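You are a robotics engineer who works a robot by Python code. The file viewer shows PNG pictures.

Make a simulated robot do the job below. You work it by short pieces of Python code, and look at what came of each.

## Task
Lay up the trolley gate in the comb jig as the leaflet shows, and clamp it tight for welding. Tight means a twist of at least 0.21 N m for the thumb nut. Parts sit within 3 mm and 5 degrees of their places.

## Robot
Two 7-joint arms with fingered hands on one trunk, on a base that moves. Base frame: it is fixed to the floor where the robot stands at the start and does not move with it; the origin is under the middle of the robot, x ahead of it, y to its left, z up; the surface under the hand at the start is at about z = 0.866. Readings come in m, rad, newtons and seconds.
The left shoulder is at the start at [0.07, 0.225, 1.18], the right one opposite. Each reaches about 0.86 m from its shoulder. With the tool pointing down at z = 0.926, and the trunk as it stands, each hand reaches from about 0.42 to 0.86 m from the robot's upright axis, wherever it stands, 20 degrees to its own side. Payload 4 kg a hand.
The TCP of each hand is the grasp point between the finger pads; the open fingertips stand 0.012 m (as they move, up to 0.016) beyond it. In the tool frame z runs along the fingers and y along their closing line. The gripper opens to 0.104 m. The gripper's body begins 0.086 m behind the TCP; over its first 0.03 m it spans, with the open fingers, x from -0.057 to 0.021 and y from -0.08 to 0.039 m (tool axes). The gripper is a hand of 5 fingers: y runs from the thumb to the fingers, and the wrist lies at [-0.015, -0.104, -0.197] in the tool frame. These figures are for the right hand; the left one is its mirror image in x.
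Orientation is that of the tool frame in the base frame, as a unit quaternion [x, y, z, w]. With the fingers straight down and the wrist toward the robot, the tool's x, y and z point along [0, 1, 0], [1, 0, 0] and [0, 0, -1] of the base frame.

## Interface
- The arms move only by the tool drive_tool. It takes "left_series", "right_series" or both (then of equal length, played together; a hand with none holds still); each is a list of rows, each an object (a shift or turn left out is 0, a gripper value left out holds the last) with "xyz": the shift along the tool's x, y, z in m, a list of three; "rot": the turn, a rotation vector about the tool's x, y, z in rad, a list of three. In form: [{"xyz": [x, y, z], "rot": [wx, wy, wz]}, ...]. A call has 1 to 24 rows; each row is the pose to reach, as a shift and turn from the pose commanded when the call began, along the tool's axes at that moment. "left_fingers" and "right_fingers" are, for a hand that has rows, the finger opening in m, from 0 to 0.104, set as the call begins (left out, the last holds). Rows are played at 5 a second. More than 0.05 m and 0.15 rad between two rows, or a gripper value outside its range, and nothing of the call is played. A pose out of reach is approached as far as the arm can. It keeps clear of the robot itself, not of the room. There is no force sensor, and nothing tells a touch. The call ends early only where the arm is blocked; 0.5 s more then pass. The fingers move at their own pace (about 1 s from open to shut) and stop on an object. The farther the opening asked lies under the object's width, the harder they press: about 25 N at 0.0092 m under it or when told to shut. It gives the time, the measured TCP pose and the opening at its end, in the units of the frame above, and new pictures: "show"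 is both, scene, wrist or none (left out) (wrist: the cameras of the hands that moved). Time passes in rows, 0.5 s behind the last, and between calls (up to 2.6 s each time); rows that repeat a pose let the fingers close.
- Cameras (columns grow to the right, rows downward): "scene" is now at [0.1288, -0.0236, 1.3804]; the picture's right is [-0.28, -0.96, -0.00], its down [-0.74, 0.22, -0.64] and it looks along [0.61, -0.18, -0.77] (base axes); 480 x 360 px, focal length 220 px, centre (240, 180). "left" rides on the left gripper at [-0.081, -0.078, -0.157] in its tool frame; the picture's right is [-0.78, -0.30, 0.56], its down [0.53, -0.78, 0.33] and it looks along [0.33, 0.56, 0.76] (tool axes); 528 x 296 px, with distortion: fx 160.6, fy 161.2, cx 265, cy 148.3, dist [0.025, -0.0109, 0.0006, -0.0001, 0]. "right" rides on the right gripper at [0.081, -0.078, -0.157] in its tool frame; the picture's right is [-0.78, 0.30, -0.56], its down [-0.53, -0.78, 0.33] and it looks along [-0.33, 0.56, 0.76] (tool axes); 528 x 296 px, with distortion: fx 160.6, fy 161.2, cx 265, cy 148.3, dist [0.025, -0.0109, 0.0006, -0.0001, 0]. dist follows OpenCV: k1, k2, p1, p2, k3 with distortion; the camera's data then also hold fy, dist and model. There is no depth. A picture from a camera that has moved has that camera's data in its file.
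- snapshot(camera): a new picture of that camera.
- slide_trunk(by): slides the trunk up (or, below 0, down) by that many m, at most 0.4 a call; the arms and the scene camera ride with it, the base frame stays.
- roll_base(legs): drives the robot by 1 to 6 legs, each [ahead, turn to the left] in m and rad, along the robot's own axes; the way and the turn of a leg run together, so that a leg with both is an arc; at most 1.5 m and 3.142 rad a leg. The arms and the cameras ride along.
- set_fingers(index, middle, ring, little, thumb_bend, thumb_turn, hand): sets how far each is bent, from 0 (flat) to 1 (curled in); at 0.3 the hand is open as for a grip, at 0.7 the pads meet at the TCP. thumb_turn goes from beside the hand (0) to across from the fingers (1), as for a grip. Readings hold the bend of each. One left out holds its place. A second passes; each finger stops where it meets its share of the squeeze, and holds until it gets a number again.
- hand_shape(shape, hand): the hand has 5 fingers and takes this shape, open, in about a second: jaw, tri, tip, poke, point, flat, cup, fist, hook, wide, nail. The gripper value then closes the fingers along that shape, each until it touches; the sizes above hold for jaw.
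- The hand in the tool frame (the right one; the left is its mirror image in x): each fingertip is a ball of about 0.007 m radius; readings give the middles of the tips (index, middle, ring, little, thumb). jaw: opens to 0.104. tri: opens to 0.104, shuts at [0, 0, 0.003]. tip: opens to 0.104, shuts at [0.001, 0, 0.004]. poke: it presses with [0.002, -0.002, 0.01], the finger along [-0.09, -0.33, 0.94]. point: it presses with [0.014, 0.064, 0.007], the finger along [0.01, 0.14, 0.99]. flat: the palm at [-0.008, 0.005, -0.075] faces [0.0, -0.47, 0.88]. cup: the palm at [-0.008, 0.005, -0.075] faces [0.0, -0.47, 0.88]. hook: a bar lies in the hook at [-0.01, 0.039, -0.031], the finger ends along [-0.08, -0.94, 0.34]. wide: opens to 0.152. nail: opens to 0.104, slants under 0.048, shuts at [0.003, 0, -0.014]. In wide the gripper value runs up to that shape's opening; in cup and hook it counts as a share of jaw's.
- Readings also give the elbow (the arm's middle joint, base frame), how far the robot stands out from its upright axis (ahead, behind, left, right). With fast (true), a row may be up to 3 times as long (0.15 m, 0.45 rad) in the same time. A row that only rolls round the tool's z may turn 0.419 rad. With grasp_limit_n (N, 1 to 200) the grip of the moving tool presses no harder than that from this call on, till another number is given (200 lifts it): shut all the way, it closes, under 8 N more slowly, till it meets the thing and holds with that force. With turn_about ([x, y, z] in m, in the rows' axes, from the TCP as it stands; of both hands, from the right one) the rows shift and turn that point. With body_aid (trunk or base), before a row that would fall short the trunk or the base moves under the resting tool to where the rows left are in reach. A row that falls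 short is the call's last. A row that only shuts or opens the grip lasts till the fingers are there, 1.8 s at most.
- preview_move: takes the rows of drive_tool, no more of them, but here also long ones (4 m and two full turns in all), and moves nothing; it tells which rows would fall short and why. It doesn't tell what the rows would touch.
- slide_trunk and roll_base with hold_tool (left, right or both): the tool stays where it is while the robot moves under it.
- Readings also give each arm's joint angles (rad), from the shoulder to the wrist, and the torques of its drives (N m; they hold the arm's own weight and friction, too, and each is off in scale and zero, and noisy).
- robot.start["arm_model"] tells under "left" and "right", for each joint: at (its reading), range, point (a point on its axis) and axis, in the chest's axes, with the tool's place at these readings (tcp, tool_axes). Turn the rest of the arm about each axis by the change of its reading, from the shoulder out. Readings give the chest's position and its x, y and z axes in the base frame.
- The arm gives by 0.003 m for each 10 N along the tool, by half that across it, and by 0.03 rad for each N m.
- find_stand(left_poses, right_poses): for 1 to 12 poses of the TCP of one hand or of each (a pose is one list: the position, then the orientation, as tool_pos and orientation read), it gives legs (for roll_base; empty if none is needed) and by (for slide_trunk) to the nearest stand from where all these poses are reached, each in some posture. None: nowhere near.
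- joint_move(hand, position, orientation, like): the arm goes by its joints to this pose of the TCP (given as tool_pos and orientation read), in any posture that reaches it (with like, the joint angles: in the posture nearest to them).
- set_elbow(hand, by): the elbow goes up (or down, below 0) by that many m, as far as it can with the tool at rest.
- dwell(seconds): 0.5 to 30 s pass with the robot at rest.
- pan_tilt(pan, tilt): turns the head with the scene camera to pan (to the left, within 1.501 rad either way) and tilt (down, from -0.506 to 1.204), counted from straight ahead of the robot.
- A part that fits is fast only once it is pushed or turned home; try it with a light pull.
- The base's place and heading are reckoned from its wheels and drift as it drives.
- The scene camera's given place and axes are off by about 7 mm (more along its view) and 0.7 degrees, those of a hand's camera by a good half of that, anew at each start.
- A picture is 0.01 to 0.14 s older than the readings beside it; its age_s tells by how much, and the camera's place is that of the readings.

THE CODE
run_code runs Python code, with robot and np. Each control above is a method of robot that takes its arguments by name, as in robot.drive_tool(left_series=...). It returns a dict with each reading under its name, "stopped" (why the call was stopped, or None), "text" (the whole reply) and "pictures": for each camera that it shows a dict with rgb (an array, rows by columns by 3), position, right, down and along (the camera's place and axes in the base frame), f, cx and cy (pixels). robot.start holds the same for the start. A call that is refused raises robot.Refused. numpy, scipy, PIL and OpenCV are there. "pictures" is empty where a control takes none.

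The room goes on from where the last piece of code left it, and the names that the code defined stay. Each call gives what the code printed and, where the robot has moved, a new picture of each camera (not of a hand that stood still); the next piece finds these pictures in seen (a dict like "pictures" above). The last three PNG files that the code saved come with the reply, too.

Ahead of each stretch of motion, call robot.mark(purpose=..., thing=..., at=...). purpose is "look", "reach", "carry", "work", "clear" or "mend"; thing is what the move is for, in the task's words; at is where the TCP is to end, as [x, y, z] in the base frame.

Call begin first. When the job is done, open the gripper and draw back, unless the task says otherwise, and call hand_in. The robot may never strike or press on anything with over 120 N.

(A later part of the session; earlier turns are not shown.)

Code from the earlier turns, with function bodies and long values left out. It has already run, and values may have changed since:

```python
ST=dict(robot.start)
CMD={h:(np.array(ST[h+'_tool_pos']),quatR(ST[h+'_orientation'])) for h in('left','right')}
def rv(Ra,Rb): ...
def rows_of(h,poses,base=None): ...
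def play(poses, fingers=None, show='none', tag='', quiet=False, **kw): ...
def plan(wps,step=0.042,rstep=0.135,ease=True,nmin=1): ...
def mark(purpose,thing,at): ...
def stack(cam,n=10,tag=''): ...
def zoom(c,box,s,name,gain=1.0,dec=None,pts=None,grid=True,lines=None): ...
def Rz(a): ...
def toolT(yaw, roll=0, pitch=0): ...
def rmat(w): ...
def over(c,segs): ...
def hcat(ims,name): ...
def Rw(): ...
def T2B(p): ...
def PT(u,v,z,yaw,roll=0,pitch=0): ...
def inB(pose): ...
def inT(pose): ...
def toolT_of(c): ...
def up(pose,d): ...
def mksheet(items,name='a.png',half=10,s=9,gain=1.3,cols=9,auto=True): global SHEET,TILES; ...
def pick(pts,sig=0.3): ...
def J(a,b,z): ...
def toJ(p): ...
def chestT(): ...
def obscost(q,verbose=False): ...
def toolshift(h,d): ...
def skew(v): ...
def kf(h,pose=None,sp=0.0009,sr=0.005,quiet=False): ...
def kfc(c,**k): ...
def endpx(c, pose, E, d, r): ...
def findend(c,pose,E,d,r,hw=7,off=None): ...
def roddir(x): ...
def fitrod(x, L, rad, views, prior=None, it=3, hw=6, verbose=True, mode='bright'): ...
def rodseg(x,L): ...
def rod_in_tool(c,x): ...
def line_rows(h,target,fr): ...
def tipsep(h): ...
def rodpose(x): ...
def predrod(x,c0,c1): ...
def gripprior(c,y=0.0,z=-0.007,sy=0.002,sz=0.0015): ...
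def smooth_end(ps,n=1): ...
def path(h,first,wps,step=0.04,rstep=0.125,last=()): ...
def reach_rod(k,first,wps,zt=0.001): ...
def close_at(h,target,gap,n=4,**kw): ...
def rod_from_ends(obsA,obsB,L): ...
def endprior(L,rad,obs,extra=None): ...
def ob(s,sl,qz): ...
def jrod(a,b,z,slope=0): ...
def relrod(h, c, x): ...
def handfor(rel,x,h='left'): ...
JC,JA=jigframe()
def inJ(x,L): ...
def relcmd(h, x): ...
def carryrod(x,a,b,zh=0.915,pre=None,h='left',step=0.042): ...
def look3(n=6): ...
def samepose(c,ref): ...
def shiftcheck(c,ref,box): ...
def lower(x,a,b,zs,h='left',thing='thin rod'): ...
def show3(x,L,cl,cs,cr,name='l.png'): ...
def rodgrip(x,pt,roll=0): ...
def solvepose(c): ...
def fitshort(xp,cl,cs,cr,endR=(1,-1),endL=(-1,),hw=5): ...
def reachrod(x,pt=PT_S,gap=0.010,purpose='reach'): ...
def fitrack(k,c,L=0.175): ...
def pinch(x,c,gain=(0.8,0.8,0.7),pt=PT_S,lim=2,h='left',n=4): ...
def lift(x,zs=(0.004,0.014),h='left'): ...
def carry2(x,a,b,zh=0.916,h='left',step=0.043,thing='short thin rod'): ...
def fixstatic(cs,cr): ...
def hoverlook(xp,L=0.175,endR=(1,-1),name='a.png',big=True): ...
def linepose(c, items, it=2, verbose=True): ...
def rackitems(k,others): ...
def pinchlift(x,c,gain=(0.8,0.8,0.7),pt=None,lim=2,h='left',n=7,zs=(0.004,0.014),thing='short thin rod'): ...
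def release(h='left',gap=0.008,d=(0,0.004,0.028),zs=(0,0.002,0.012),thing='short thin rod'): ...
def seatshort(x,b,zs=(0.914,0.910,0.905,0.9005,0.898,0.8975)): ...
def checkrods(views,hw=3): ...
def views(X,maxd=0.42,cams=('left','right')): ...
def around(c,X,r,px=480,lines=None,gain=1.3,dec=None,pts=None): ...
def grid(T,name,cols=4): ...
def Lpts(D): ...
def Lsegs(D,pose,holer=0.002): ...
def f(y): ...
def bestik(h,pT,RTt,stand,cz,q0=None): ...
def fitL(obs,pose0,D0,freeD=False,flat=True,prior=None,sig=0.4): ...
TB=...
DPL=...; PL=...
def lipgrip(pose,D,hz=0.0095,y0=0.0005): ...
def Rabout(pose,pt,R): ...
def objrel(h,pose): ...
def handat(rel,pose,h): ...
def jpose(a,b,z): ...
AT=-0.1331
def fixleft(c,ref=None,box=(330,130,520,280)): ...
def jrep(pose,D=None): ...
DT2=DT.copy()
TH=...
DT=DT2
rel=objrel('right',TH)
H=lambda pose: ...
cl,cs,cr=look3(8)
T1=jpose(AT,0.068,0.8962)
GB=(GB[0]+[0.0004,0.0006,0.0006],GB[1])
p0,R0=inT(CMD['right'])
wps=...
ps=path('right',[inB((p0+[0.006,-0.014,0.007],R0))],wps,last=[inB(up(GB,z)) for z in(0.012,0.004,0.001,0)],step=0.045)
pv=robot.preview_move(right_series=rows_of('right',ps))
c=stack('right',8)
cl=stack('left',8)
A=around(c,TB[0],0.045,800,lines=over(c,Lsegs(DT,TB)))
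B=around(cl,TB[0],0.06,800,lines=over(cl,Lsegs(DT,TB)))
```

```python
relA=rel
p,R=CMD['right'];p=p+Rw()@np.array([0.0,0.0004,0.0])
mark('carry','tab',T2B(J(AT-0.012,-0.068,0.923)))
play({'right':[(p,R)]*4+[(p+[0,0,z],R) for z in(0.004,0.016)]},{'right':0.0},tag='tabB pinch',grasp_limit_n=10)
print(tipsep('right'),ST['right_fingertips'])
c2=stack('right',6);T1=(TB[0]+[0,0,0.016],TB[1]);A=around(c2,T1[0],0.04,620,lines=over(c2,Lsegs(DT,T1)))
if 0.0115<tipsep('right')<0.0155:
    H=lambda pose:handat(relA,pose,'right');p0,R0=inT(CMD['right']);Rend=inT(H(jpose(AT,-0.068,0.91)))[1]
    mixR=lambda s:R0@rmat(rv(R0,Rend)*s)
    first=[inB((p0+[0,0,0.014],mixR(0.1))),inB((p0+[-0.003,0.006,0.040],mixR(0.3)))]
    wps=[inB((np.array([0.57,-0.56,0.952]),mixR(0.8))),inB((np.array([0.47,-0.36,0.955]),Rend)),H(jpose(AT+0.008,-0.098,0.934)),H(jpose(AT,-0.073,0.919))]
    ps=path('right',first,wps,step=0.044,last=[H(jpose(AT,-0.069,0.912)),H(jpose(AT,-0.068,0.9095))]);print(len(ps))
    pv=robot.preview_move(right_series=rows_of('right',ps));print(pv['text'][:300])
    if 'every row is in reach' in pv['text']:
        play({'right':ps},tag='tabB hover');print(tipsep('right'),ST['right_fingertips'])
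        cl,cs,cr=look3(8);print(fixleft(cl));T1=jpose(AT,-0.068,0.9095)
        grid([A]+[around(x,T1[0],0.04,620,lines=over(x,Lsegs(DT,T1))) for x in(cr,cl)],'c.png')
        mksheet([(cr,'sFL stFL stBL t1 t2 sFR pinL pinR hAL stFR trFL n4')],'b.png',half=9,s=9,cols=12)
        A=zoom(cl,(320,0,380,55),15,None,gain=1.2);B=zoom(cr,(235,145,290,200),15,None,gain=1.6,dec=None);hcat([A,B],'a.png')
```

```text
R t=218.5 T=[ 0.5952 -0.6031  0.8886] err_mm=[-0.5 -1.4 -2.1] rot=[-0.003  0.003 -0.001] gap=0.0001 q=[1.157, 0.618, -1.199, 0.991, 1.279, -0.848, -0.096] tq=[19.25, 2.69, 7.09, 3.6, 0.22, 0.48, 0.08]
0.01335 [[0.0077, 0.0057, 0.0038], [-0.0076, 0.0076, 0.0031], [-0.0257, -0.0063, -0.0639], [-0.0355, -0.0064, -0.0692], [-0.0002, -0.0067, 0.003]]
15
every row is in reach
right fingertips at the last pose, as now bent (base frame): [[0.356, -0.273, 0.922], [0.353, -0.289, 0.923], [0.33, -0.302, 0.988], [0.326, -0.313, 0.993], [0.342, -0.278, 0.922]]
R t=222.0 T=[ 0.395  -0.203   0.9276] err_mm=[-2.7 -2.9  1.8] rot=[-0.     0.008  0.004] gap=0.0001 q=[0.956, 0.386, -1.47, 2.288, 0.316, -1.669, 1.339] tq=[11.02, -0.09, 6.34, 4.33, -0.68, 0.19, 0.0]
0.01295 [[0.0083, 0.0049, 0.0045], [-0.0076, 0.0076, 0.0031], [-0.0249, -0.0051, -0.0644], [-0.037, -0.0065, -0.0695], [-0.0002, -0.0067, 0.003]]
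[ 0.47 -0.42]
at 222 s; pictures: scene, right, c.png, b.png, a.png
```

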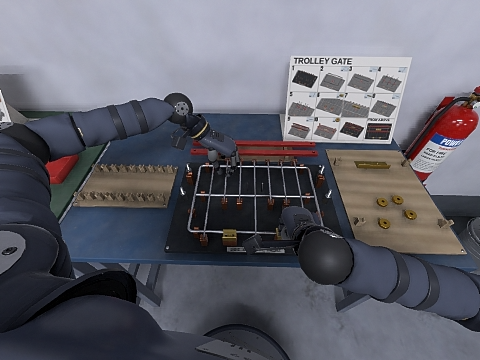

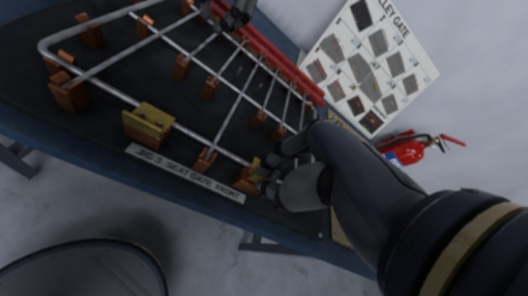

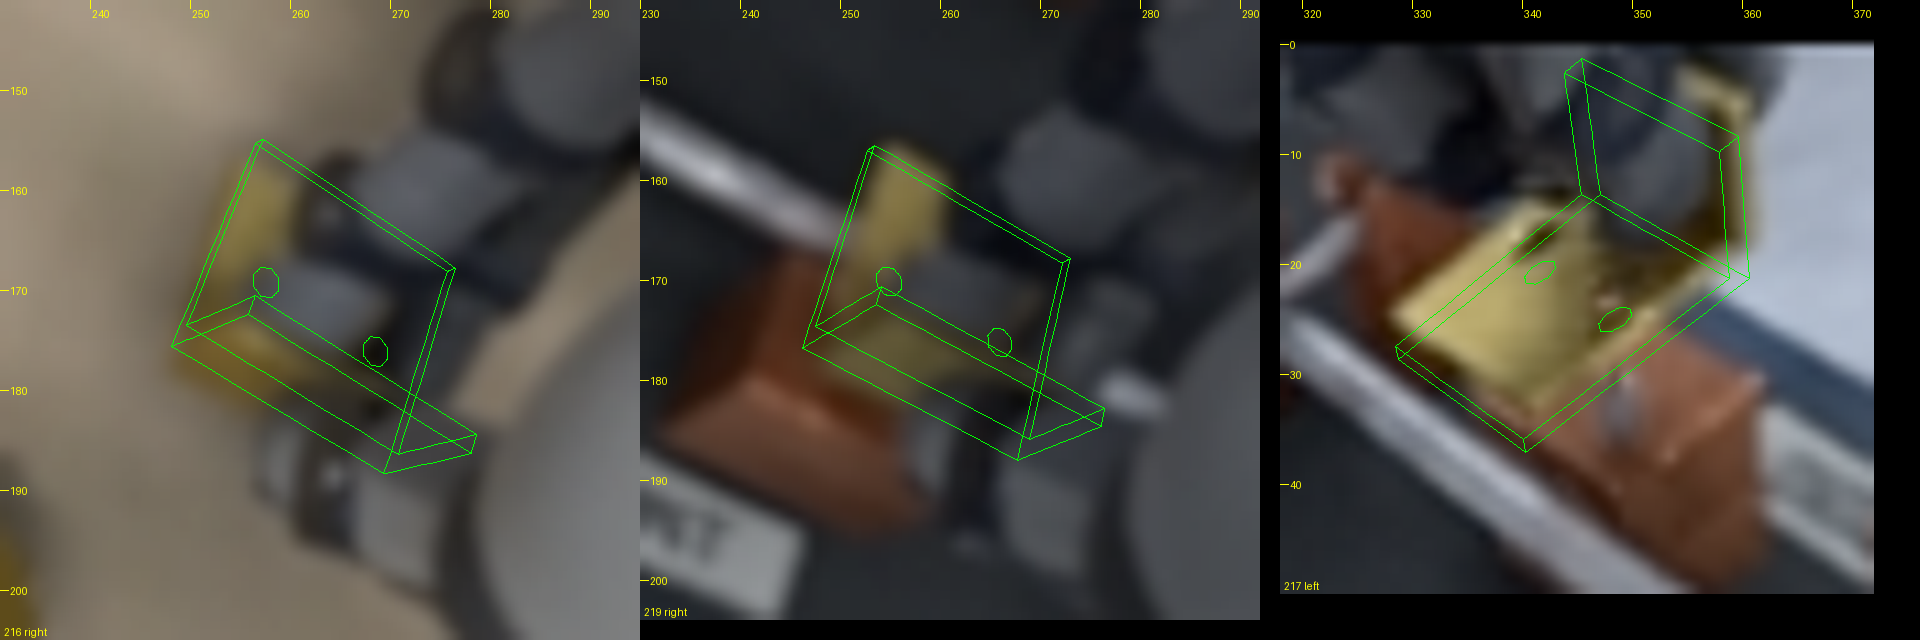

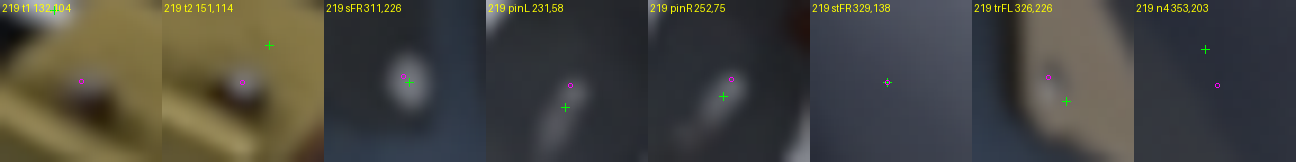

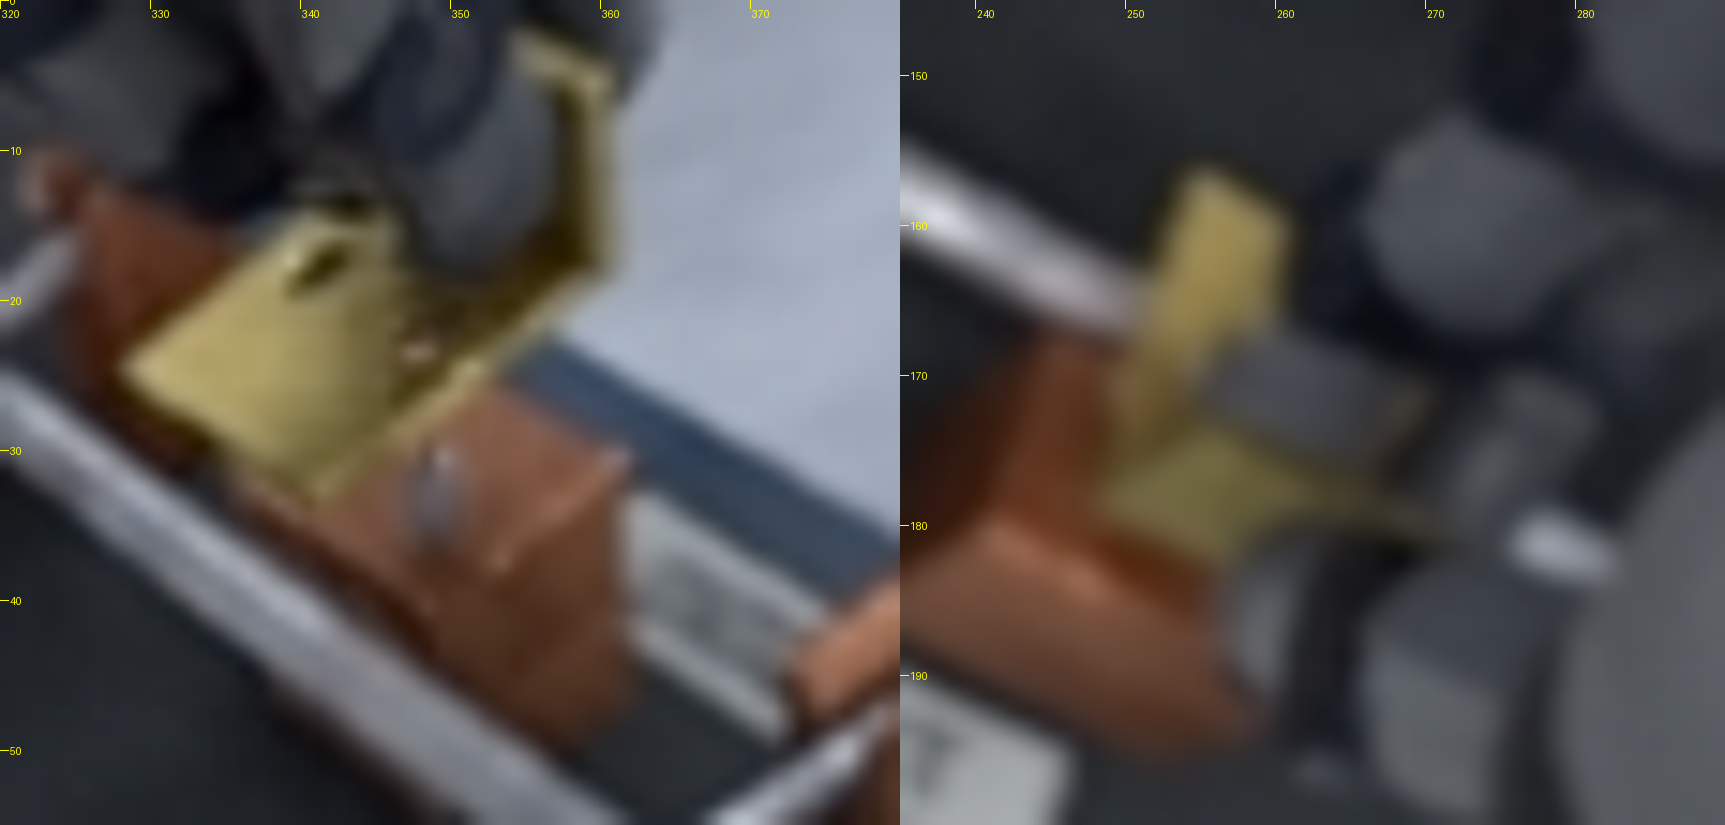

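```python
pick([(86,86),(243,84),(408,81),(574,92),(733,85),(1052,85)],0.4);solvepose(cr)
TH,_=fitL({cl['id']:dict(btR=(327.9,24.8),btL=(341.2,33.1),hL=(347.9,23.2),hR=(341.2,18),tfL=(360.9,4.8,0.6),fbL=(361.1,18.7,0.6)),cr['id']:dict(btL=(254.5,155.7,0.6),fbL=(247.5,178.1,0.6))},T1,DT,flat=False,prior=lambda P:rv(Rz(JA),P[1])/0.04)
jrep(TH);p,R=toolT_of(cr);print('in tool',R.T@(TH[0]-p),np.degrees(rv(R@toolT(0).T,TH[1])));print(p,inT(CMD['right'])[0])
rel=objrel('right',TH);H=lambda pose:handat(rel,pose,'right')
ps=[H(jpose(AT,-0.068,z)) for z in(0.9115,0.9085,0.9075)]
mark('carry','tab',H(jpose(AT,-0.068,0.8975))[0]);play({'right':ps},tag='tabB down');print(tipsep('right'))
cl,cs,cr=look3(8);print(fixleft(cl));T1=jpose(AT,-0.068,0.9075)
grid([around(x,T1[0],0.035,800,lines=over(x,Lsegs(DT,T1))) for x in(cr,cl)],'c.png')
mksheet([(cr,'t1 t2 sFR pinL pinR trFL')],'b.png',half=9,s=9,cols=12)
A=zoom(cl,(320,0,380,55),15,None,gain=1.2);B=zoom(cr,(235,145,290,200),15,None,gain=1.6,dec=None);hcat([A,B],'a.png')
```

```text
219 dp [ 0.   0.1 -0.1  1.2 -1.6  2.1] res [[-0.1, -0.0], [0.3, 0.3], [-0.2, 0.2], [-0.1, -0.2], [0.0, -0.2], [0.0, -0.2]]
o [ 409.2 -201.8  913.4] rot deg [-1.67 -2.25  2.4 ] D [33.3 13.  17.2  1.9  2.4 17.8 17.8] res [0.0, 0.1, -0.4, 0.0, 0.9, -0.9, 0.1, 0.2, -0.0, 0.2, -0.1, -0.0, -0.0, 0.3, 0.1, -0.4, -0.3, -0.4, 0.5]
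holes J [array([-133.9,  -58.9,  913.1]), array([-133.1,  -76.7,  913.7])] rot(J) deg [-1.7 -2.3  2.7]
in tool [0.0005 0.0126 0.0152] [-2.9654  2.6159  5.2811]
[ 0.3954 -0.2021  0.9275] [ 0.3978 -0.2     0.9258]
R t=222.8 T=[ 0.3978 -0.2011  0.9211] err_mm=[-0.9 -1.   0.7] rot=[-0.002  0.005  0.007] gap=0.0001 q=[0.937, 0.377, -1.447, 2.26, 0.342, -1.676, 1.361] tq=[11.01, -1.55, 6.14, 4.97, -0.81, 0.07, 0.13]
0.01295
[ 0.55 -0.09]
at 223 s; pictures: scene, right, c.png, b.png, a.png
```

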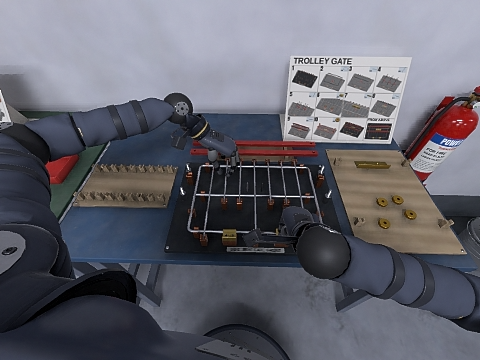

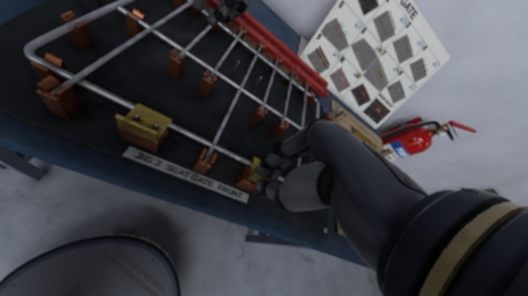

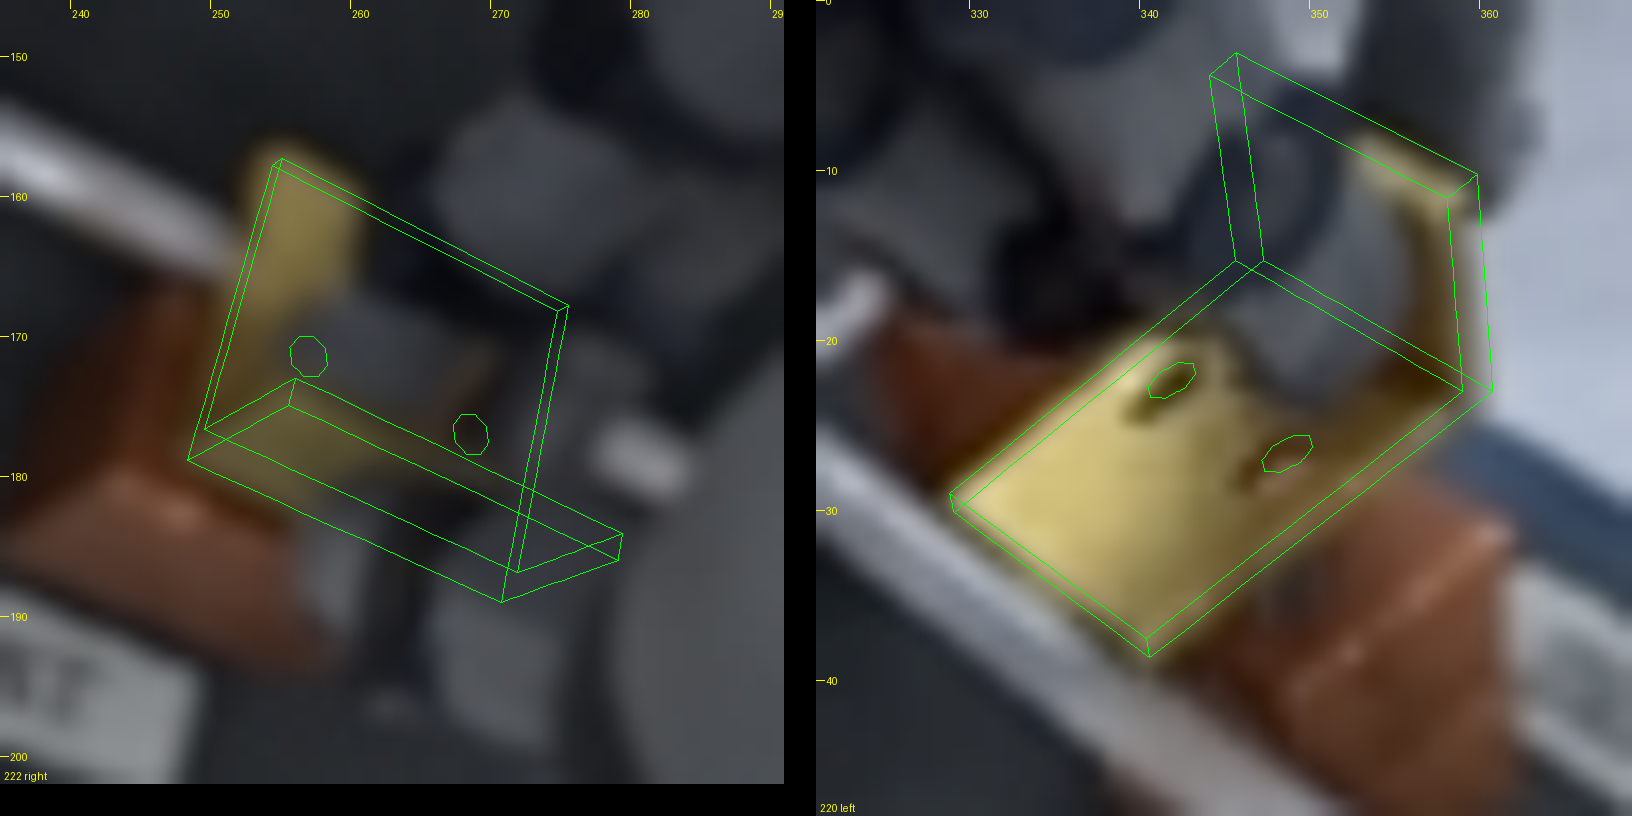

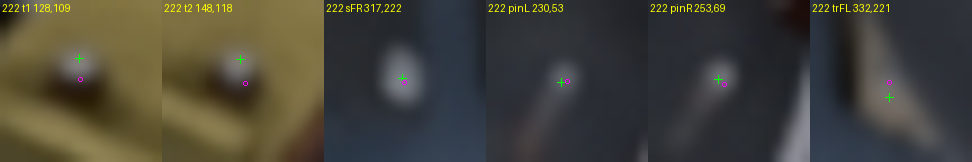

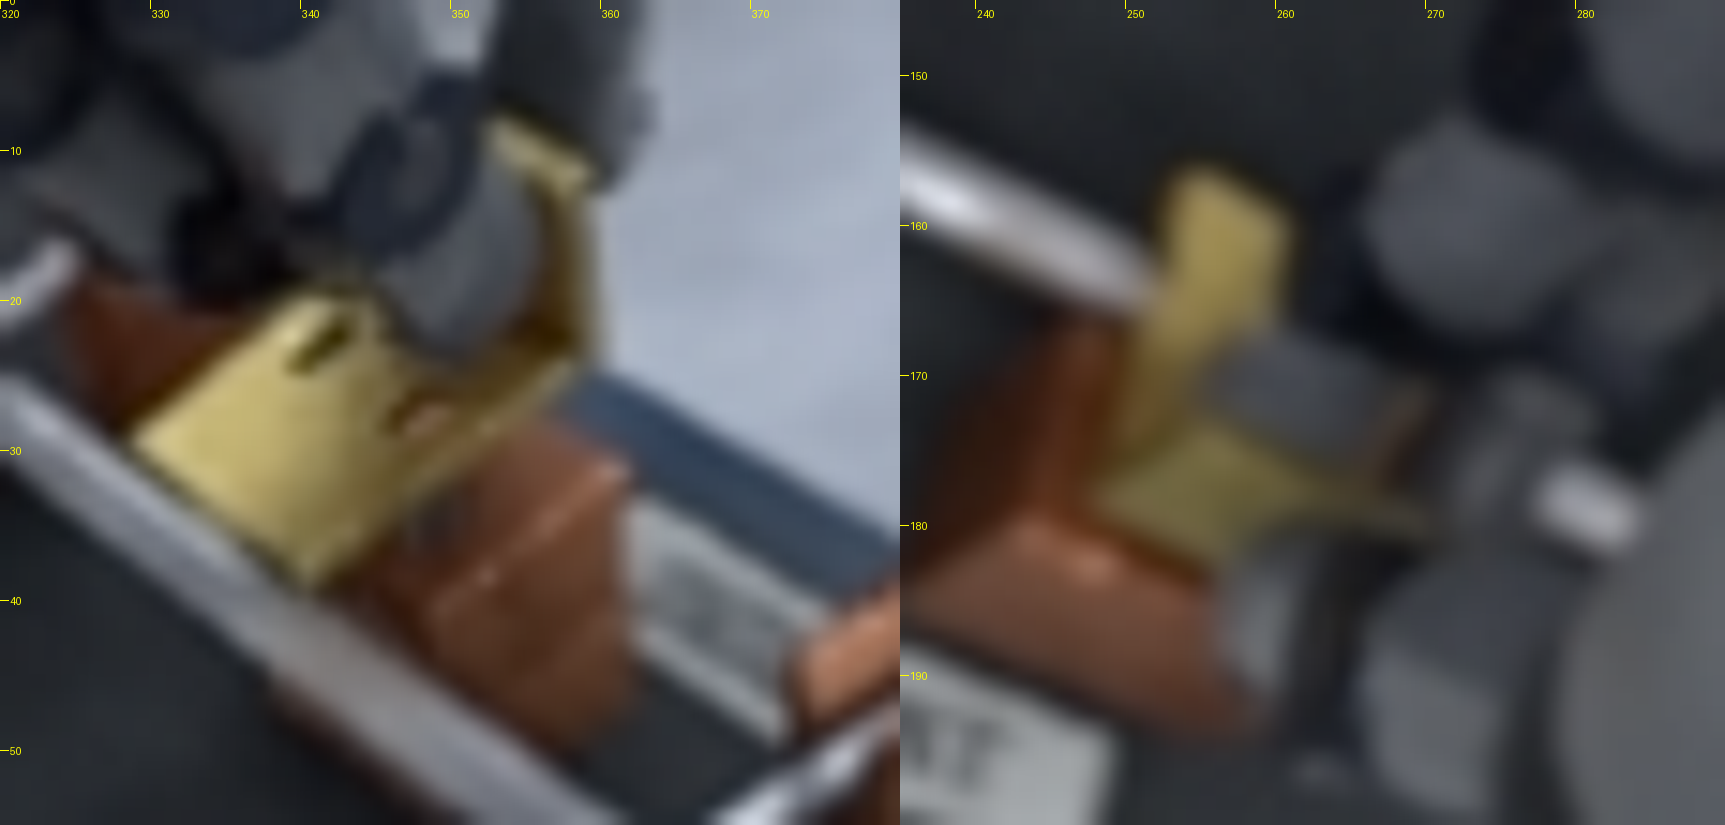

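```python
pick([(78,67),(238,69),(402,76),(565,77),(720,76)],0.4);solvepose(cr)
TH,_=fitL({cl['id']:dict(btR=(328.4,29.4),btL=(340.8,38.6),hL=(348,27.5),hR=(341.2,23.1),tfL=(359.6,10.7,0.6),fbL=(360.4,23.5,0.6)),cr['id']:dict(btL=(254.2,155.7,0.6),fbL=(247.3,178.1,0.6))},T1,DT,flat=False,prior=lambda P:rv(Rz(JA),P[1])/0.02)
jrep(TH)
rel=objrel('right',TH);H=lambda pose:handat(rel,pose,'right')
ps=[H(jpose(AT,-0.068,z)) for z in(0.905,0.902,0.8992,0.8975)]
play({'right':ps},tag='tabB down');print(tipsep('right'))
cl,cs,cr=look3(8);print(fixleft(cl));T1=jpose(AT,-0.068,0.8975)
grid([around(x,T1[0],0.035,800,lines=over(x,Lsegs(DT,T1))) for x in(cr,cl)],'c.png')
A=zoom(cl,(320,0,380,55),15,'a.png',gain=1.2)
```

```text
222 dp [-0.9 -0.9 -0.2 -0.5  0.1  0. ] res [[-0.3, -0.0], [0.3, 0.3], [-0.1, -0.0], [-0.0, -0.4], [0.2, 0.2]]
o [ 410.4 -201.8  907.2] rot deg [-0.71  0.02  0.64] D [33.3 13.  17.2  1.9  2.4 17.8 17.8] res [0.0, 0.4, -0.5, -0.3, 0.4, -0.1, 0.3, -0.0, 0.0, 0.2, 0.1, 0.1, 0.1, 0.1, 0.4, -0.4, -0.2, 0.0, 0.3]
holes J [array([-132.4,  -58.8,  907. ]), array([-132.1,  -76.7,  907.3])] rot(J) deg [-0.7  0.   0.9]
R t=223.9 T=[ 0.397  -0.2015  0.9099] err_mm=[-0.9 -1.2 -0.8] rot=[0.003 0.004 0.006] gap=0.0002 q=[0.911, 0.386, -1.456, 2.25, 0.312, -1.651, 1.379] tq=[10.34, -0.63, 5.59, 4.41, -0.51, -0.01, 0.06]
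0.01255
[ 0.4  -0.05]
at 224 s; pictures: scene, right, c.png, a.png
```

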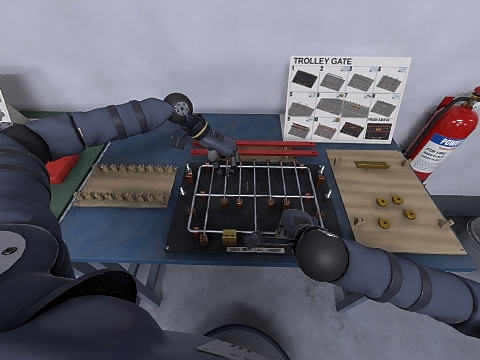

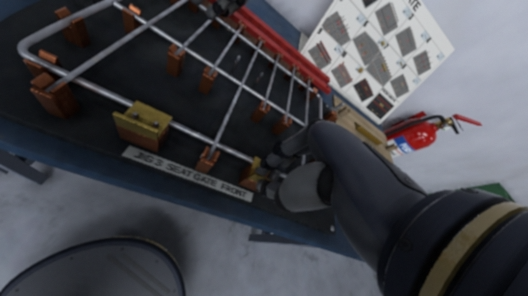

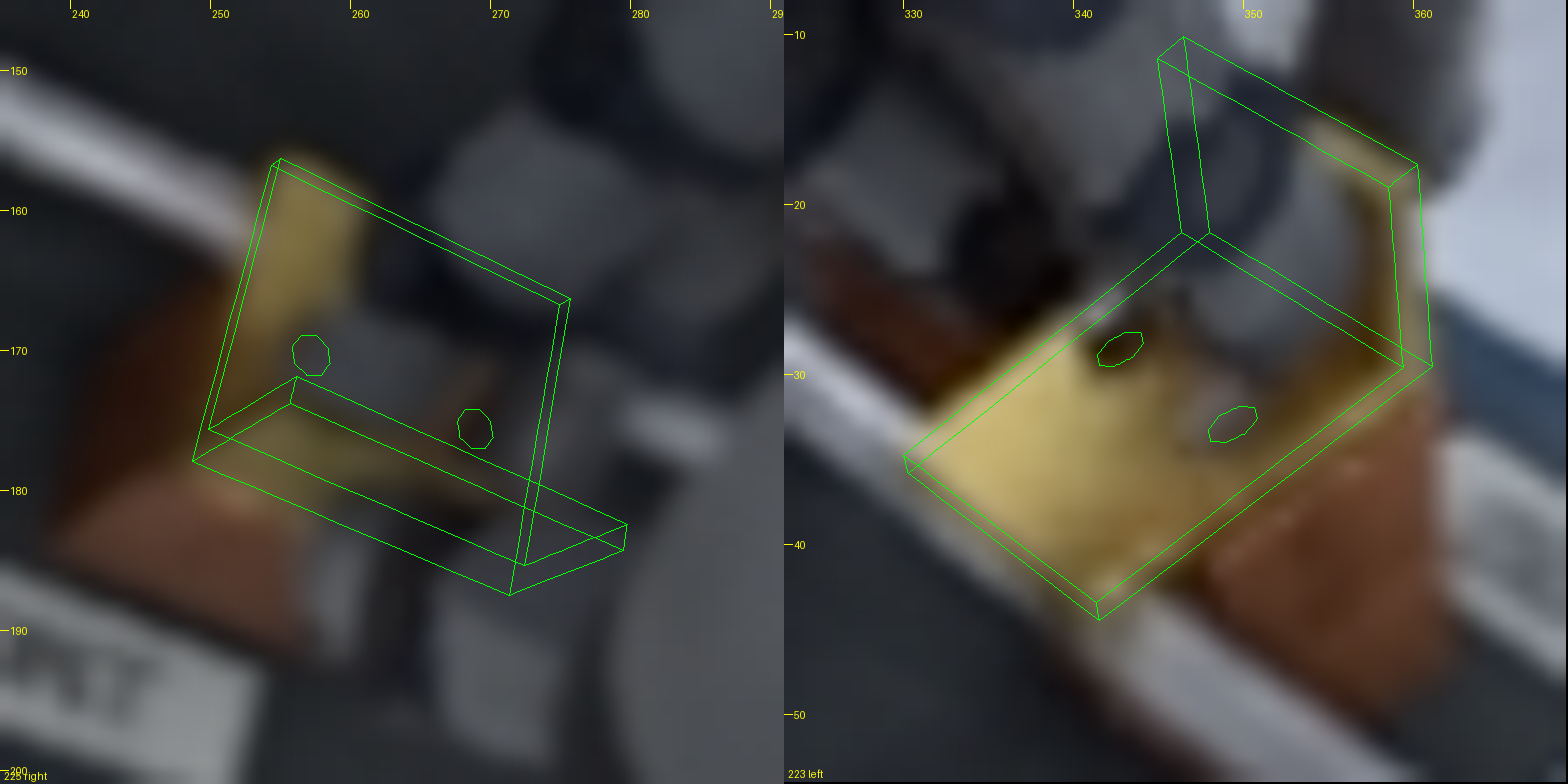

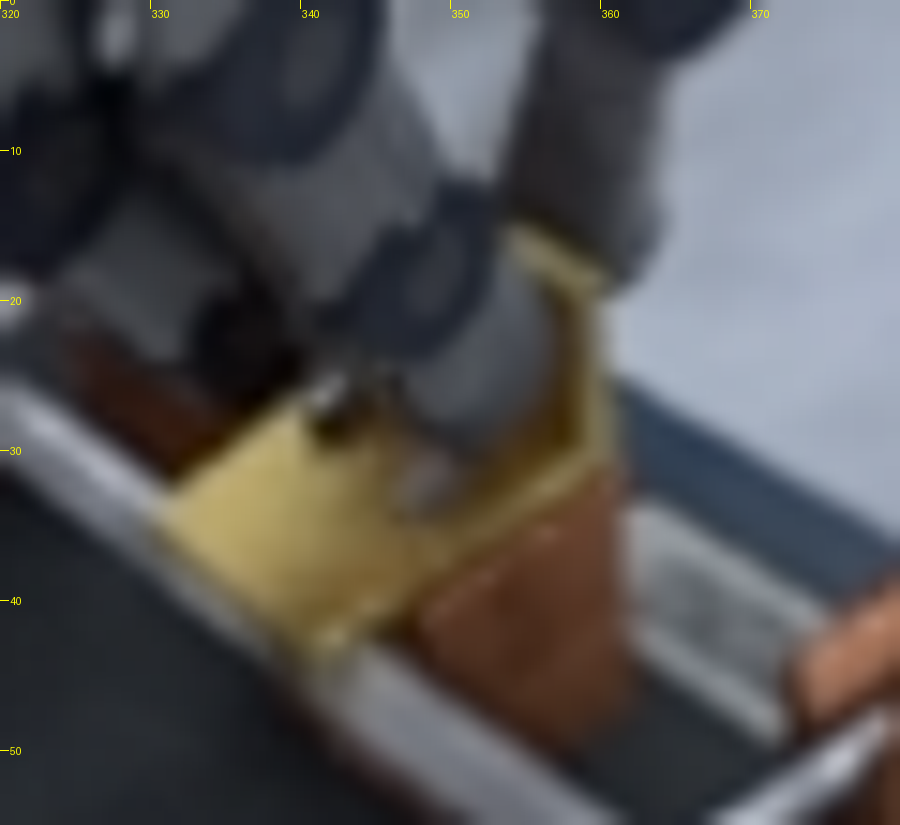

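```python
release('right',gap=0.008,d=(0.006,-0.008,0.036),zs=(0,0.002,0.014),thing='tab')
cl,cs,cr=look3(8);print(fixleft(cl));T1=jpose(AT,-0.068,0.8962)
grid([around(x,T1[0],0.035,700,lines=over(x,Lsegs(DT,T1))) for x in(cr,cl)],'a.png')
def yawrange(h,p,stand,cz,y0):
    b=bestik(h,p,toolT(y0),stand,cz)
    if b[2]>0.002: return None
    out=[]
    for sg in(-1,1):
        q=b[1];y=y0
        while abs(y-y0)<200:
            r=bestik(h,p,toolT(y+sg*10),stand,cz,q0=q)
            if r[2]>0.001 or r[3]>0.01 or r[4]<0.06: break
            q=r[1];y+=sg*10
        out.append(y)
    return out
studs={'FL':J(0,0.214,0.925),'BL':J(0.0943,0.214,0.925),'FR':J(0,-0.214,0.925),'BR':J(0.0943,-0.214,0.925)}
for stand,cz in(((0.033,-0.082,0),1.225),((0.033,-0.082,10),1.225),((0.033,-0.082,0),1.30),((0.10,-0.10,0),1.25),((0.10,-0.10,10),1.25)):
    print(stand,cz,{k:yawrange('right',p,stand,cz,40) for k,p in studs.items()},'L',{k:yawrange('left',studs[k],stand,cz,-40) for k in('FL','BL')})
```

```text
R t=225.8 T=[ 0.4036 -0.2083  0.9449] err_mm=[-0.3  0.1 -1.8] rot=[0.001 0.007 0.004] gap=0.008 q=[0.981, 0.384, -1.384, 2.285, 0.422, -1.709, 1.365] tq=[11.35, 0.08, 6.65, 4.24, -0.81, 0.14, 0.07]
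[ 0.74 -0.05]
(0.033, -0.082, 0) 1.225 {'FL': [-30, 130], 'BL': [-10, 90], 'FR': [-40, 130], 'BR': [-60, 130]} L {'FL': [-140, 20], 'BL': [-140, 40]}
(0.033, -0.082, 10) 1.225 {'FL': [-10, 170], 'BL': [-30, 120], 'FR': [-40, 130], 'BR': [-60, 140]} L {'FL': [-140, 30], 'BL': [-110, 60]}
(0.033, -0.082, 0) 1.3 {'FL': [-20, 130], 'BL': [-10, 80], 'FR': [-60, 150], 'BR': [-80, 120]} L {'FL': [-160, 40], 'BL': [-130, 70]}
(0.1, -0.1, 0) 1.25 {'FL': [-20, 150], 'BL': [-10, 110], 'FR': [-30, 140], 'BR': [-40, 130]} L {'FL': [-150, 20], 'BL': [-140, 40]}
(0.1, -0.1, 10) 1.25 {'FL': [-10, 180], 'BL': [-30, 140], 'FR': [-40, 160], 'BR': [-40, 130]} L {'FL': [-120, 40], 'BL': [-140, 40]}
at 226 s; pictures: scene, right, a.png
```

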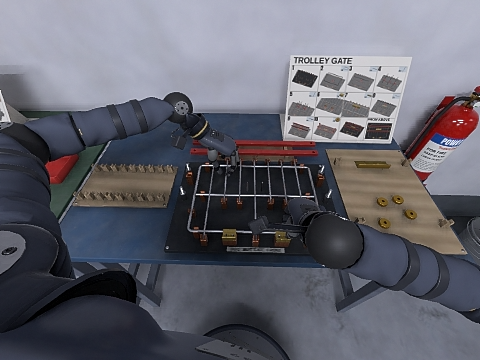

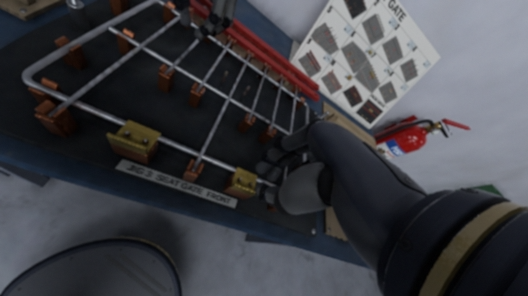

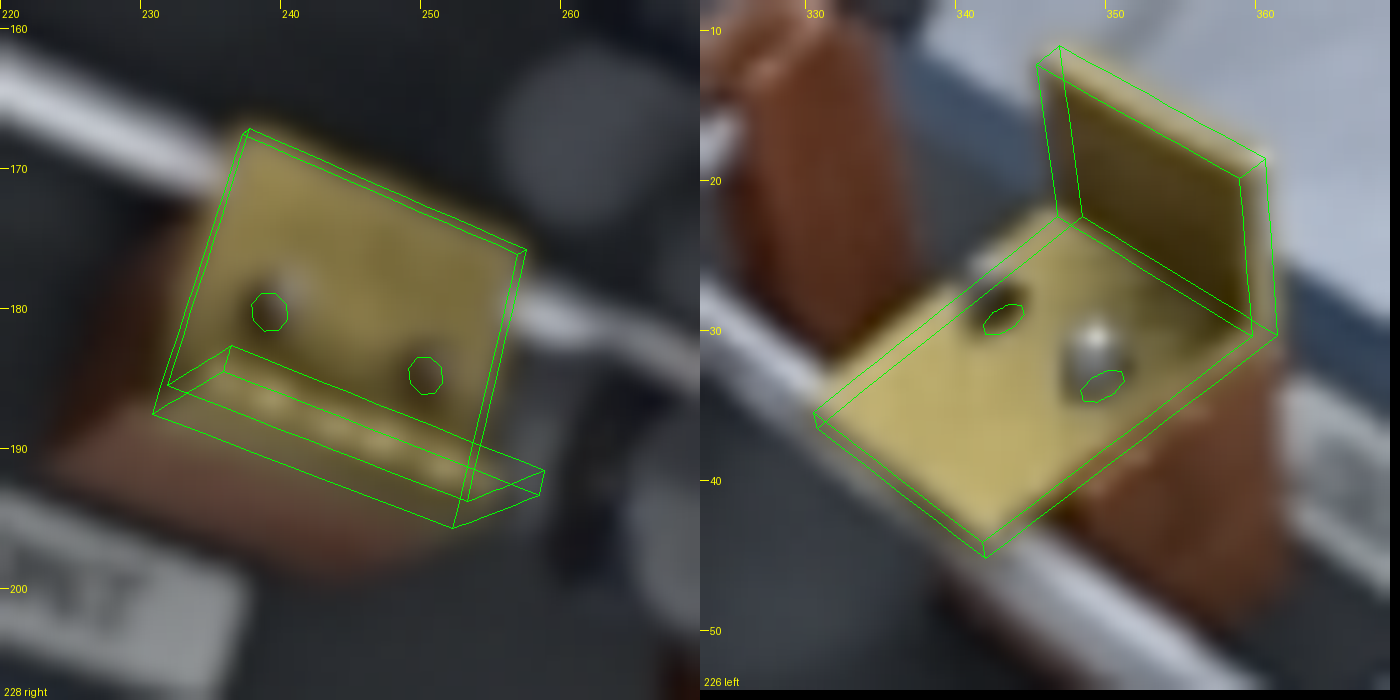

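```python
def lipgrip(pose,D,hz=0.0095,y0=0.0,roll=0,yaw=0,pitch=0):
    o,R=pose;Rt=R@toolT(yaw,roll,pitch);pt=o+R@np.array([-D[1]+D[4]/2,0,hz]);return (pt-Rt@np.array([0,y0,0.0035]),Rt)
DPL[5]=0.0178
GP=lipgrip(PL,DPL,roll=-7,yaw=-2.5,hz=0.0092);print(GP[0],GP[1]@[0,-0.104,-0.197])
GP=(GP[0]+[0.0010,0.0015,0.0008],GP[1])
p0,R0=inT(CMD['right'])
wps=[inB((np.array([0.53,-0.345,0.965]),R0@rmat(rv(R0,GP[1])*0.7))),inB((GP[0]+[-0.025,0.03,0.065],GP[1])),inB(up(GP,0.028))]
ps=path('right',[inB((p0+[0.010,-0.011,0.007],R0))],wps,last=[inB(up(GP,z)) for z in(0.012,0.004,0.001,0)],step=0.045);print(len(ps))
pl=plan({'left':[PT(0.603,-0.02,0.955,-90.3),PT(0.60,0.07,0.965,-90.3)]},step=0.03)['left'];pl=pl+[pl[-1]]*(len(ps)-len(pl))
pv=robot.preview_move(right_series=rows_of('right',ps),left_series=rows_of('left',pl));print(pv['text'][:400])
if 'every row is in reach' in pv['text']:
    mark('reach','sign plate',T2B(GP[0]));play({'right':ps,'left':pl},{'right':0.012},tag='plate')
    cl,cs,cr=look3(8)
    A=around(cr,PL[0],0.07,800,lines=over(cr,Lsegs(DPL,PL)));B=around(cs,PL[0],0.08,800,lines=over(cs,Lsegs(DPL,PL)));grid([A,B],'a.png')
    mksheet([(cl,'stFL t1 t2 t3 t4 stFR stBR hAR pinL pinR sFL sFR sBR')],'b.png',half=9,s=9,cols=12)
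```

```text
[ 0.6931 -0.5524  0.8744] [-0.1269  0.0086  0.1829]
16
every row is in reach
left fingertips at the last pose, as now bent (base frame): [[0.593, -0.066, 0.961], [0.61, -0.07, 0.961], [0.63, -0.055, 1.021], [0.641, -0.056, 1.027], [0.607, -0.044, 0.962]]
right fingertips at the last pose, as now bent (base frame): [[0.579, -0.679, 0.871], [0.573, -0.695, 0.871], [0.546, -0.705, 0.931], [0.541, -0.715, 0.937], [0.554, -0.682, 0.869]]
R t=229.5 T=[ 0.6937 -0.5499  0.8734] err_mm=[-0.4  1.  -1.8] rot=[-0.001  0.002  0.004] gap=0.012 q=[1.187, 0.265, -1.136, 0.562, 1.185, -0.665, -0.122] tq=[20.55, 0.55, 4.4, 4.26, 0.09, 0.74, 0.1]
L t=229.5 T=[0.6001 0.0692 0.9677] err_mm=[ 0.1 -0.8  2.7] rot=[-0.     0.002 -0.001] gap=0.0078 q=[1.117, 1.388, -1.234, 1.747, 2.004, -1.073, -0.993] tq=[10.33, 5.78, 6.29, 1.01, 0.94, 0.45, -0.06]
at 230 s; pictures: scene, right, left, a.png, b.png
```

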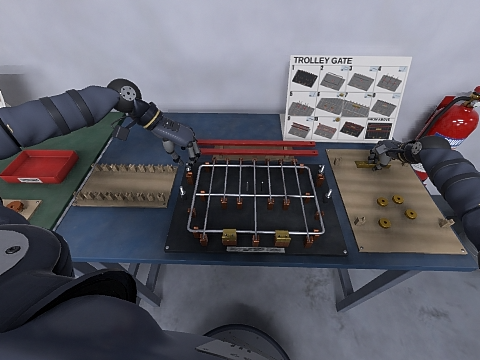

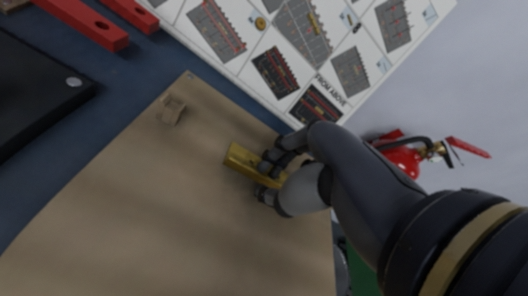

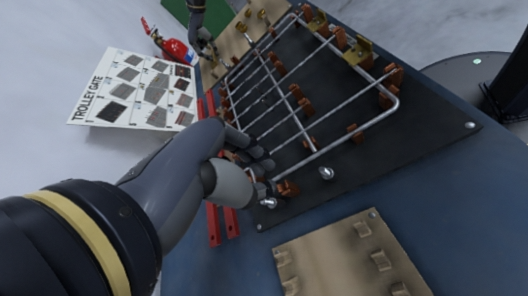

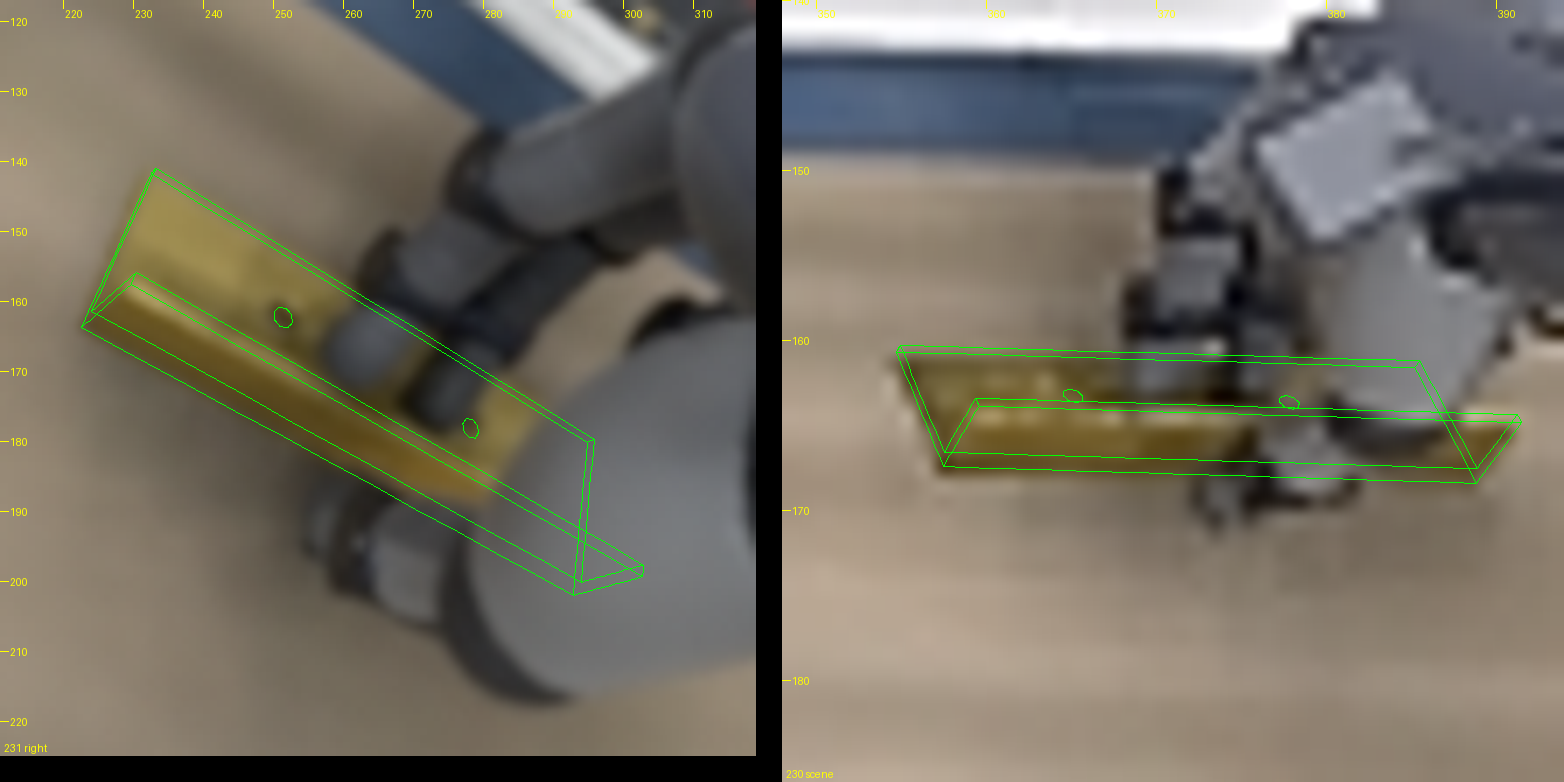

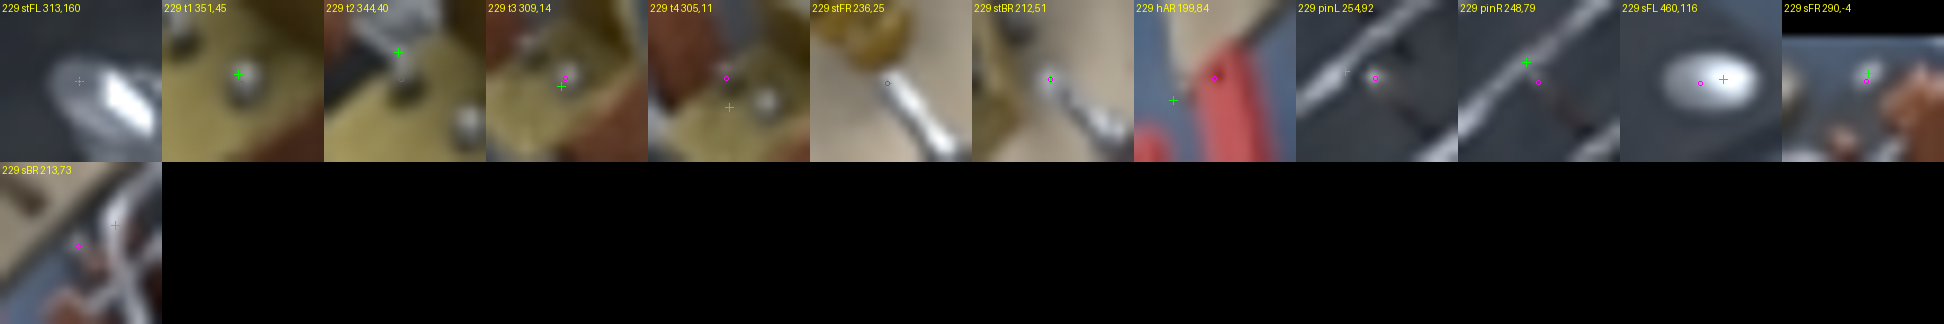

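```python
pick([(79,84),(244,75),(403,68),(567,76),(727,75),(888,77),(1049,79),(1216,75),(1374,77),(1708,81),(1868,74)],0.4);solvepose(cl);LREF=cl
p,R=CMD['right'];p=p+Rw()@np.array([0.0,-0.0018,0.0003])
mark('carry','sign plate',T2B(J(0.018,0,0.925)))
play({'right':[(p,R)]*4+[(p+[0,0,z],R) for z in(0.004,0.016)]},{'right':0.0},tag='plate pinch',grasp_limit_n=15)
print(tipsep('right'),ST['right_fingertips'])
cl,cs,cr=look3(8);T1=(PL[0]+[0,0,0.016],PL[1])
grid([around(x,T1[0],0.07,620,lines=over(x,Lsegs(DPL,T1))) for x in(cr,cl,cs)],'a.png')
```

```text
229 dp [-0.2 -0.3 -0.8  0.4 -1.3  1.1] res [[0.1, -0.4], [-0.0, 0.4], [0.1, 0.7], [-0.1, -0.4], [0.0, -0.2], [-0.1, 0.2], [0.1, -0.3], [-0.2, 0.2], [0.2, -0.1], [0.0, 0.0], [-0.1, 0.2]]
R t=231.9 T=[ 0.6943 -0.5524  0.889 ] err_mm=[ 0.2  0.3 -2.5] rot=[-0.001  0.005  0.004] gap=0.0005 q=[1.206, 0.283, -1.131, 0.593, 1.176, -0.698, -0.103] tq=[21.61, 0.51, 5.04, 4.33, 0.18, 0.81, 0.09]
0.013250000000000001 [[0.0093, 0.0059, 0.0044], [-0.0089, 0.006, 0.0035], [-0.0246, -0.0052, -0.0653], [-0.0363, -0.0062, -0.0712], [-0.0004, -0.0073, 0.0027]]
at 232 s; pictures: scene, right, a.png
```

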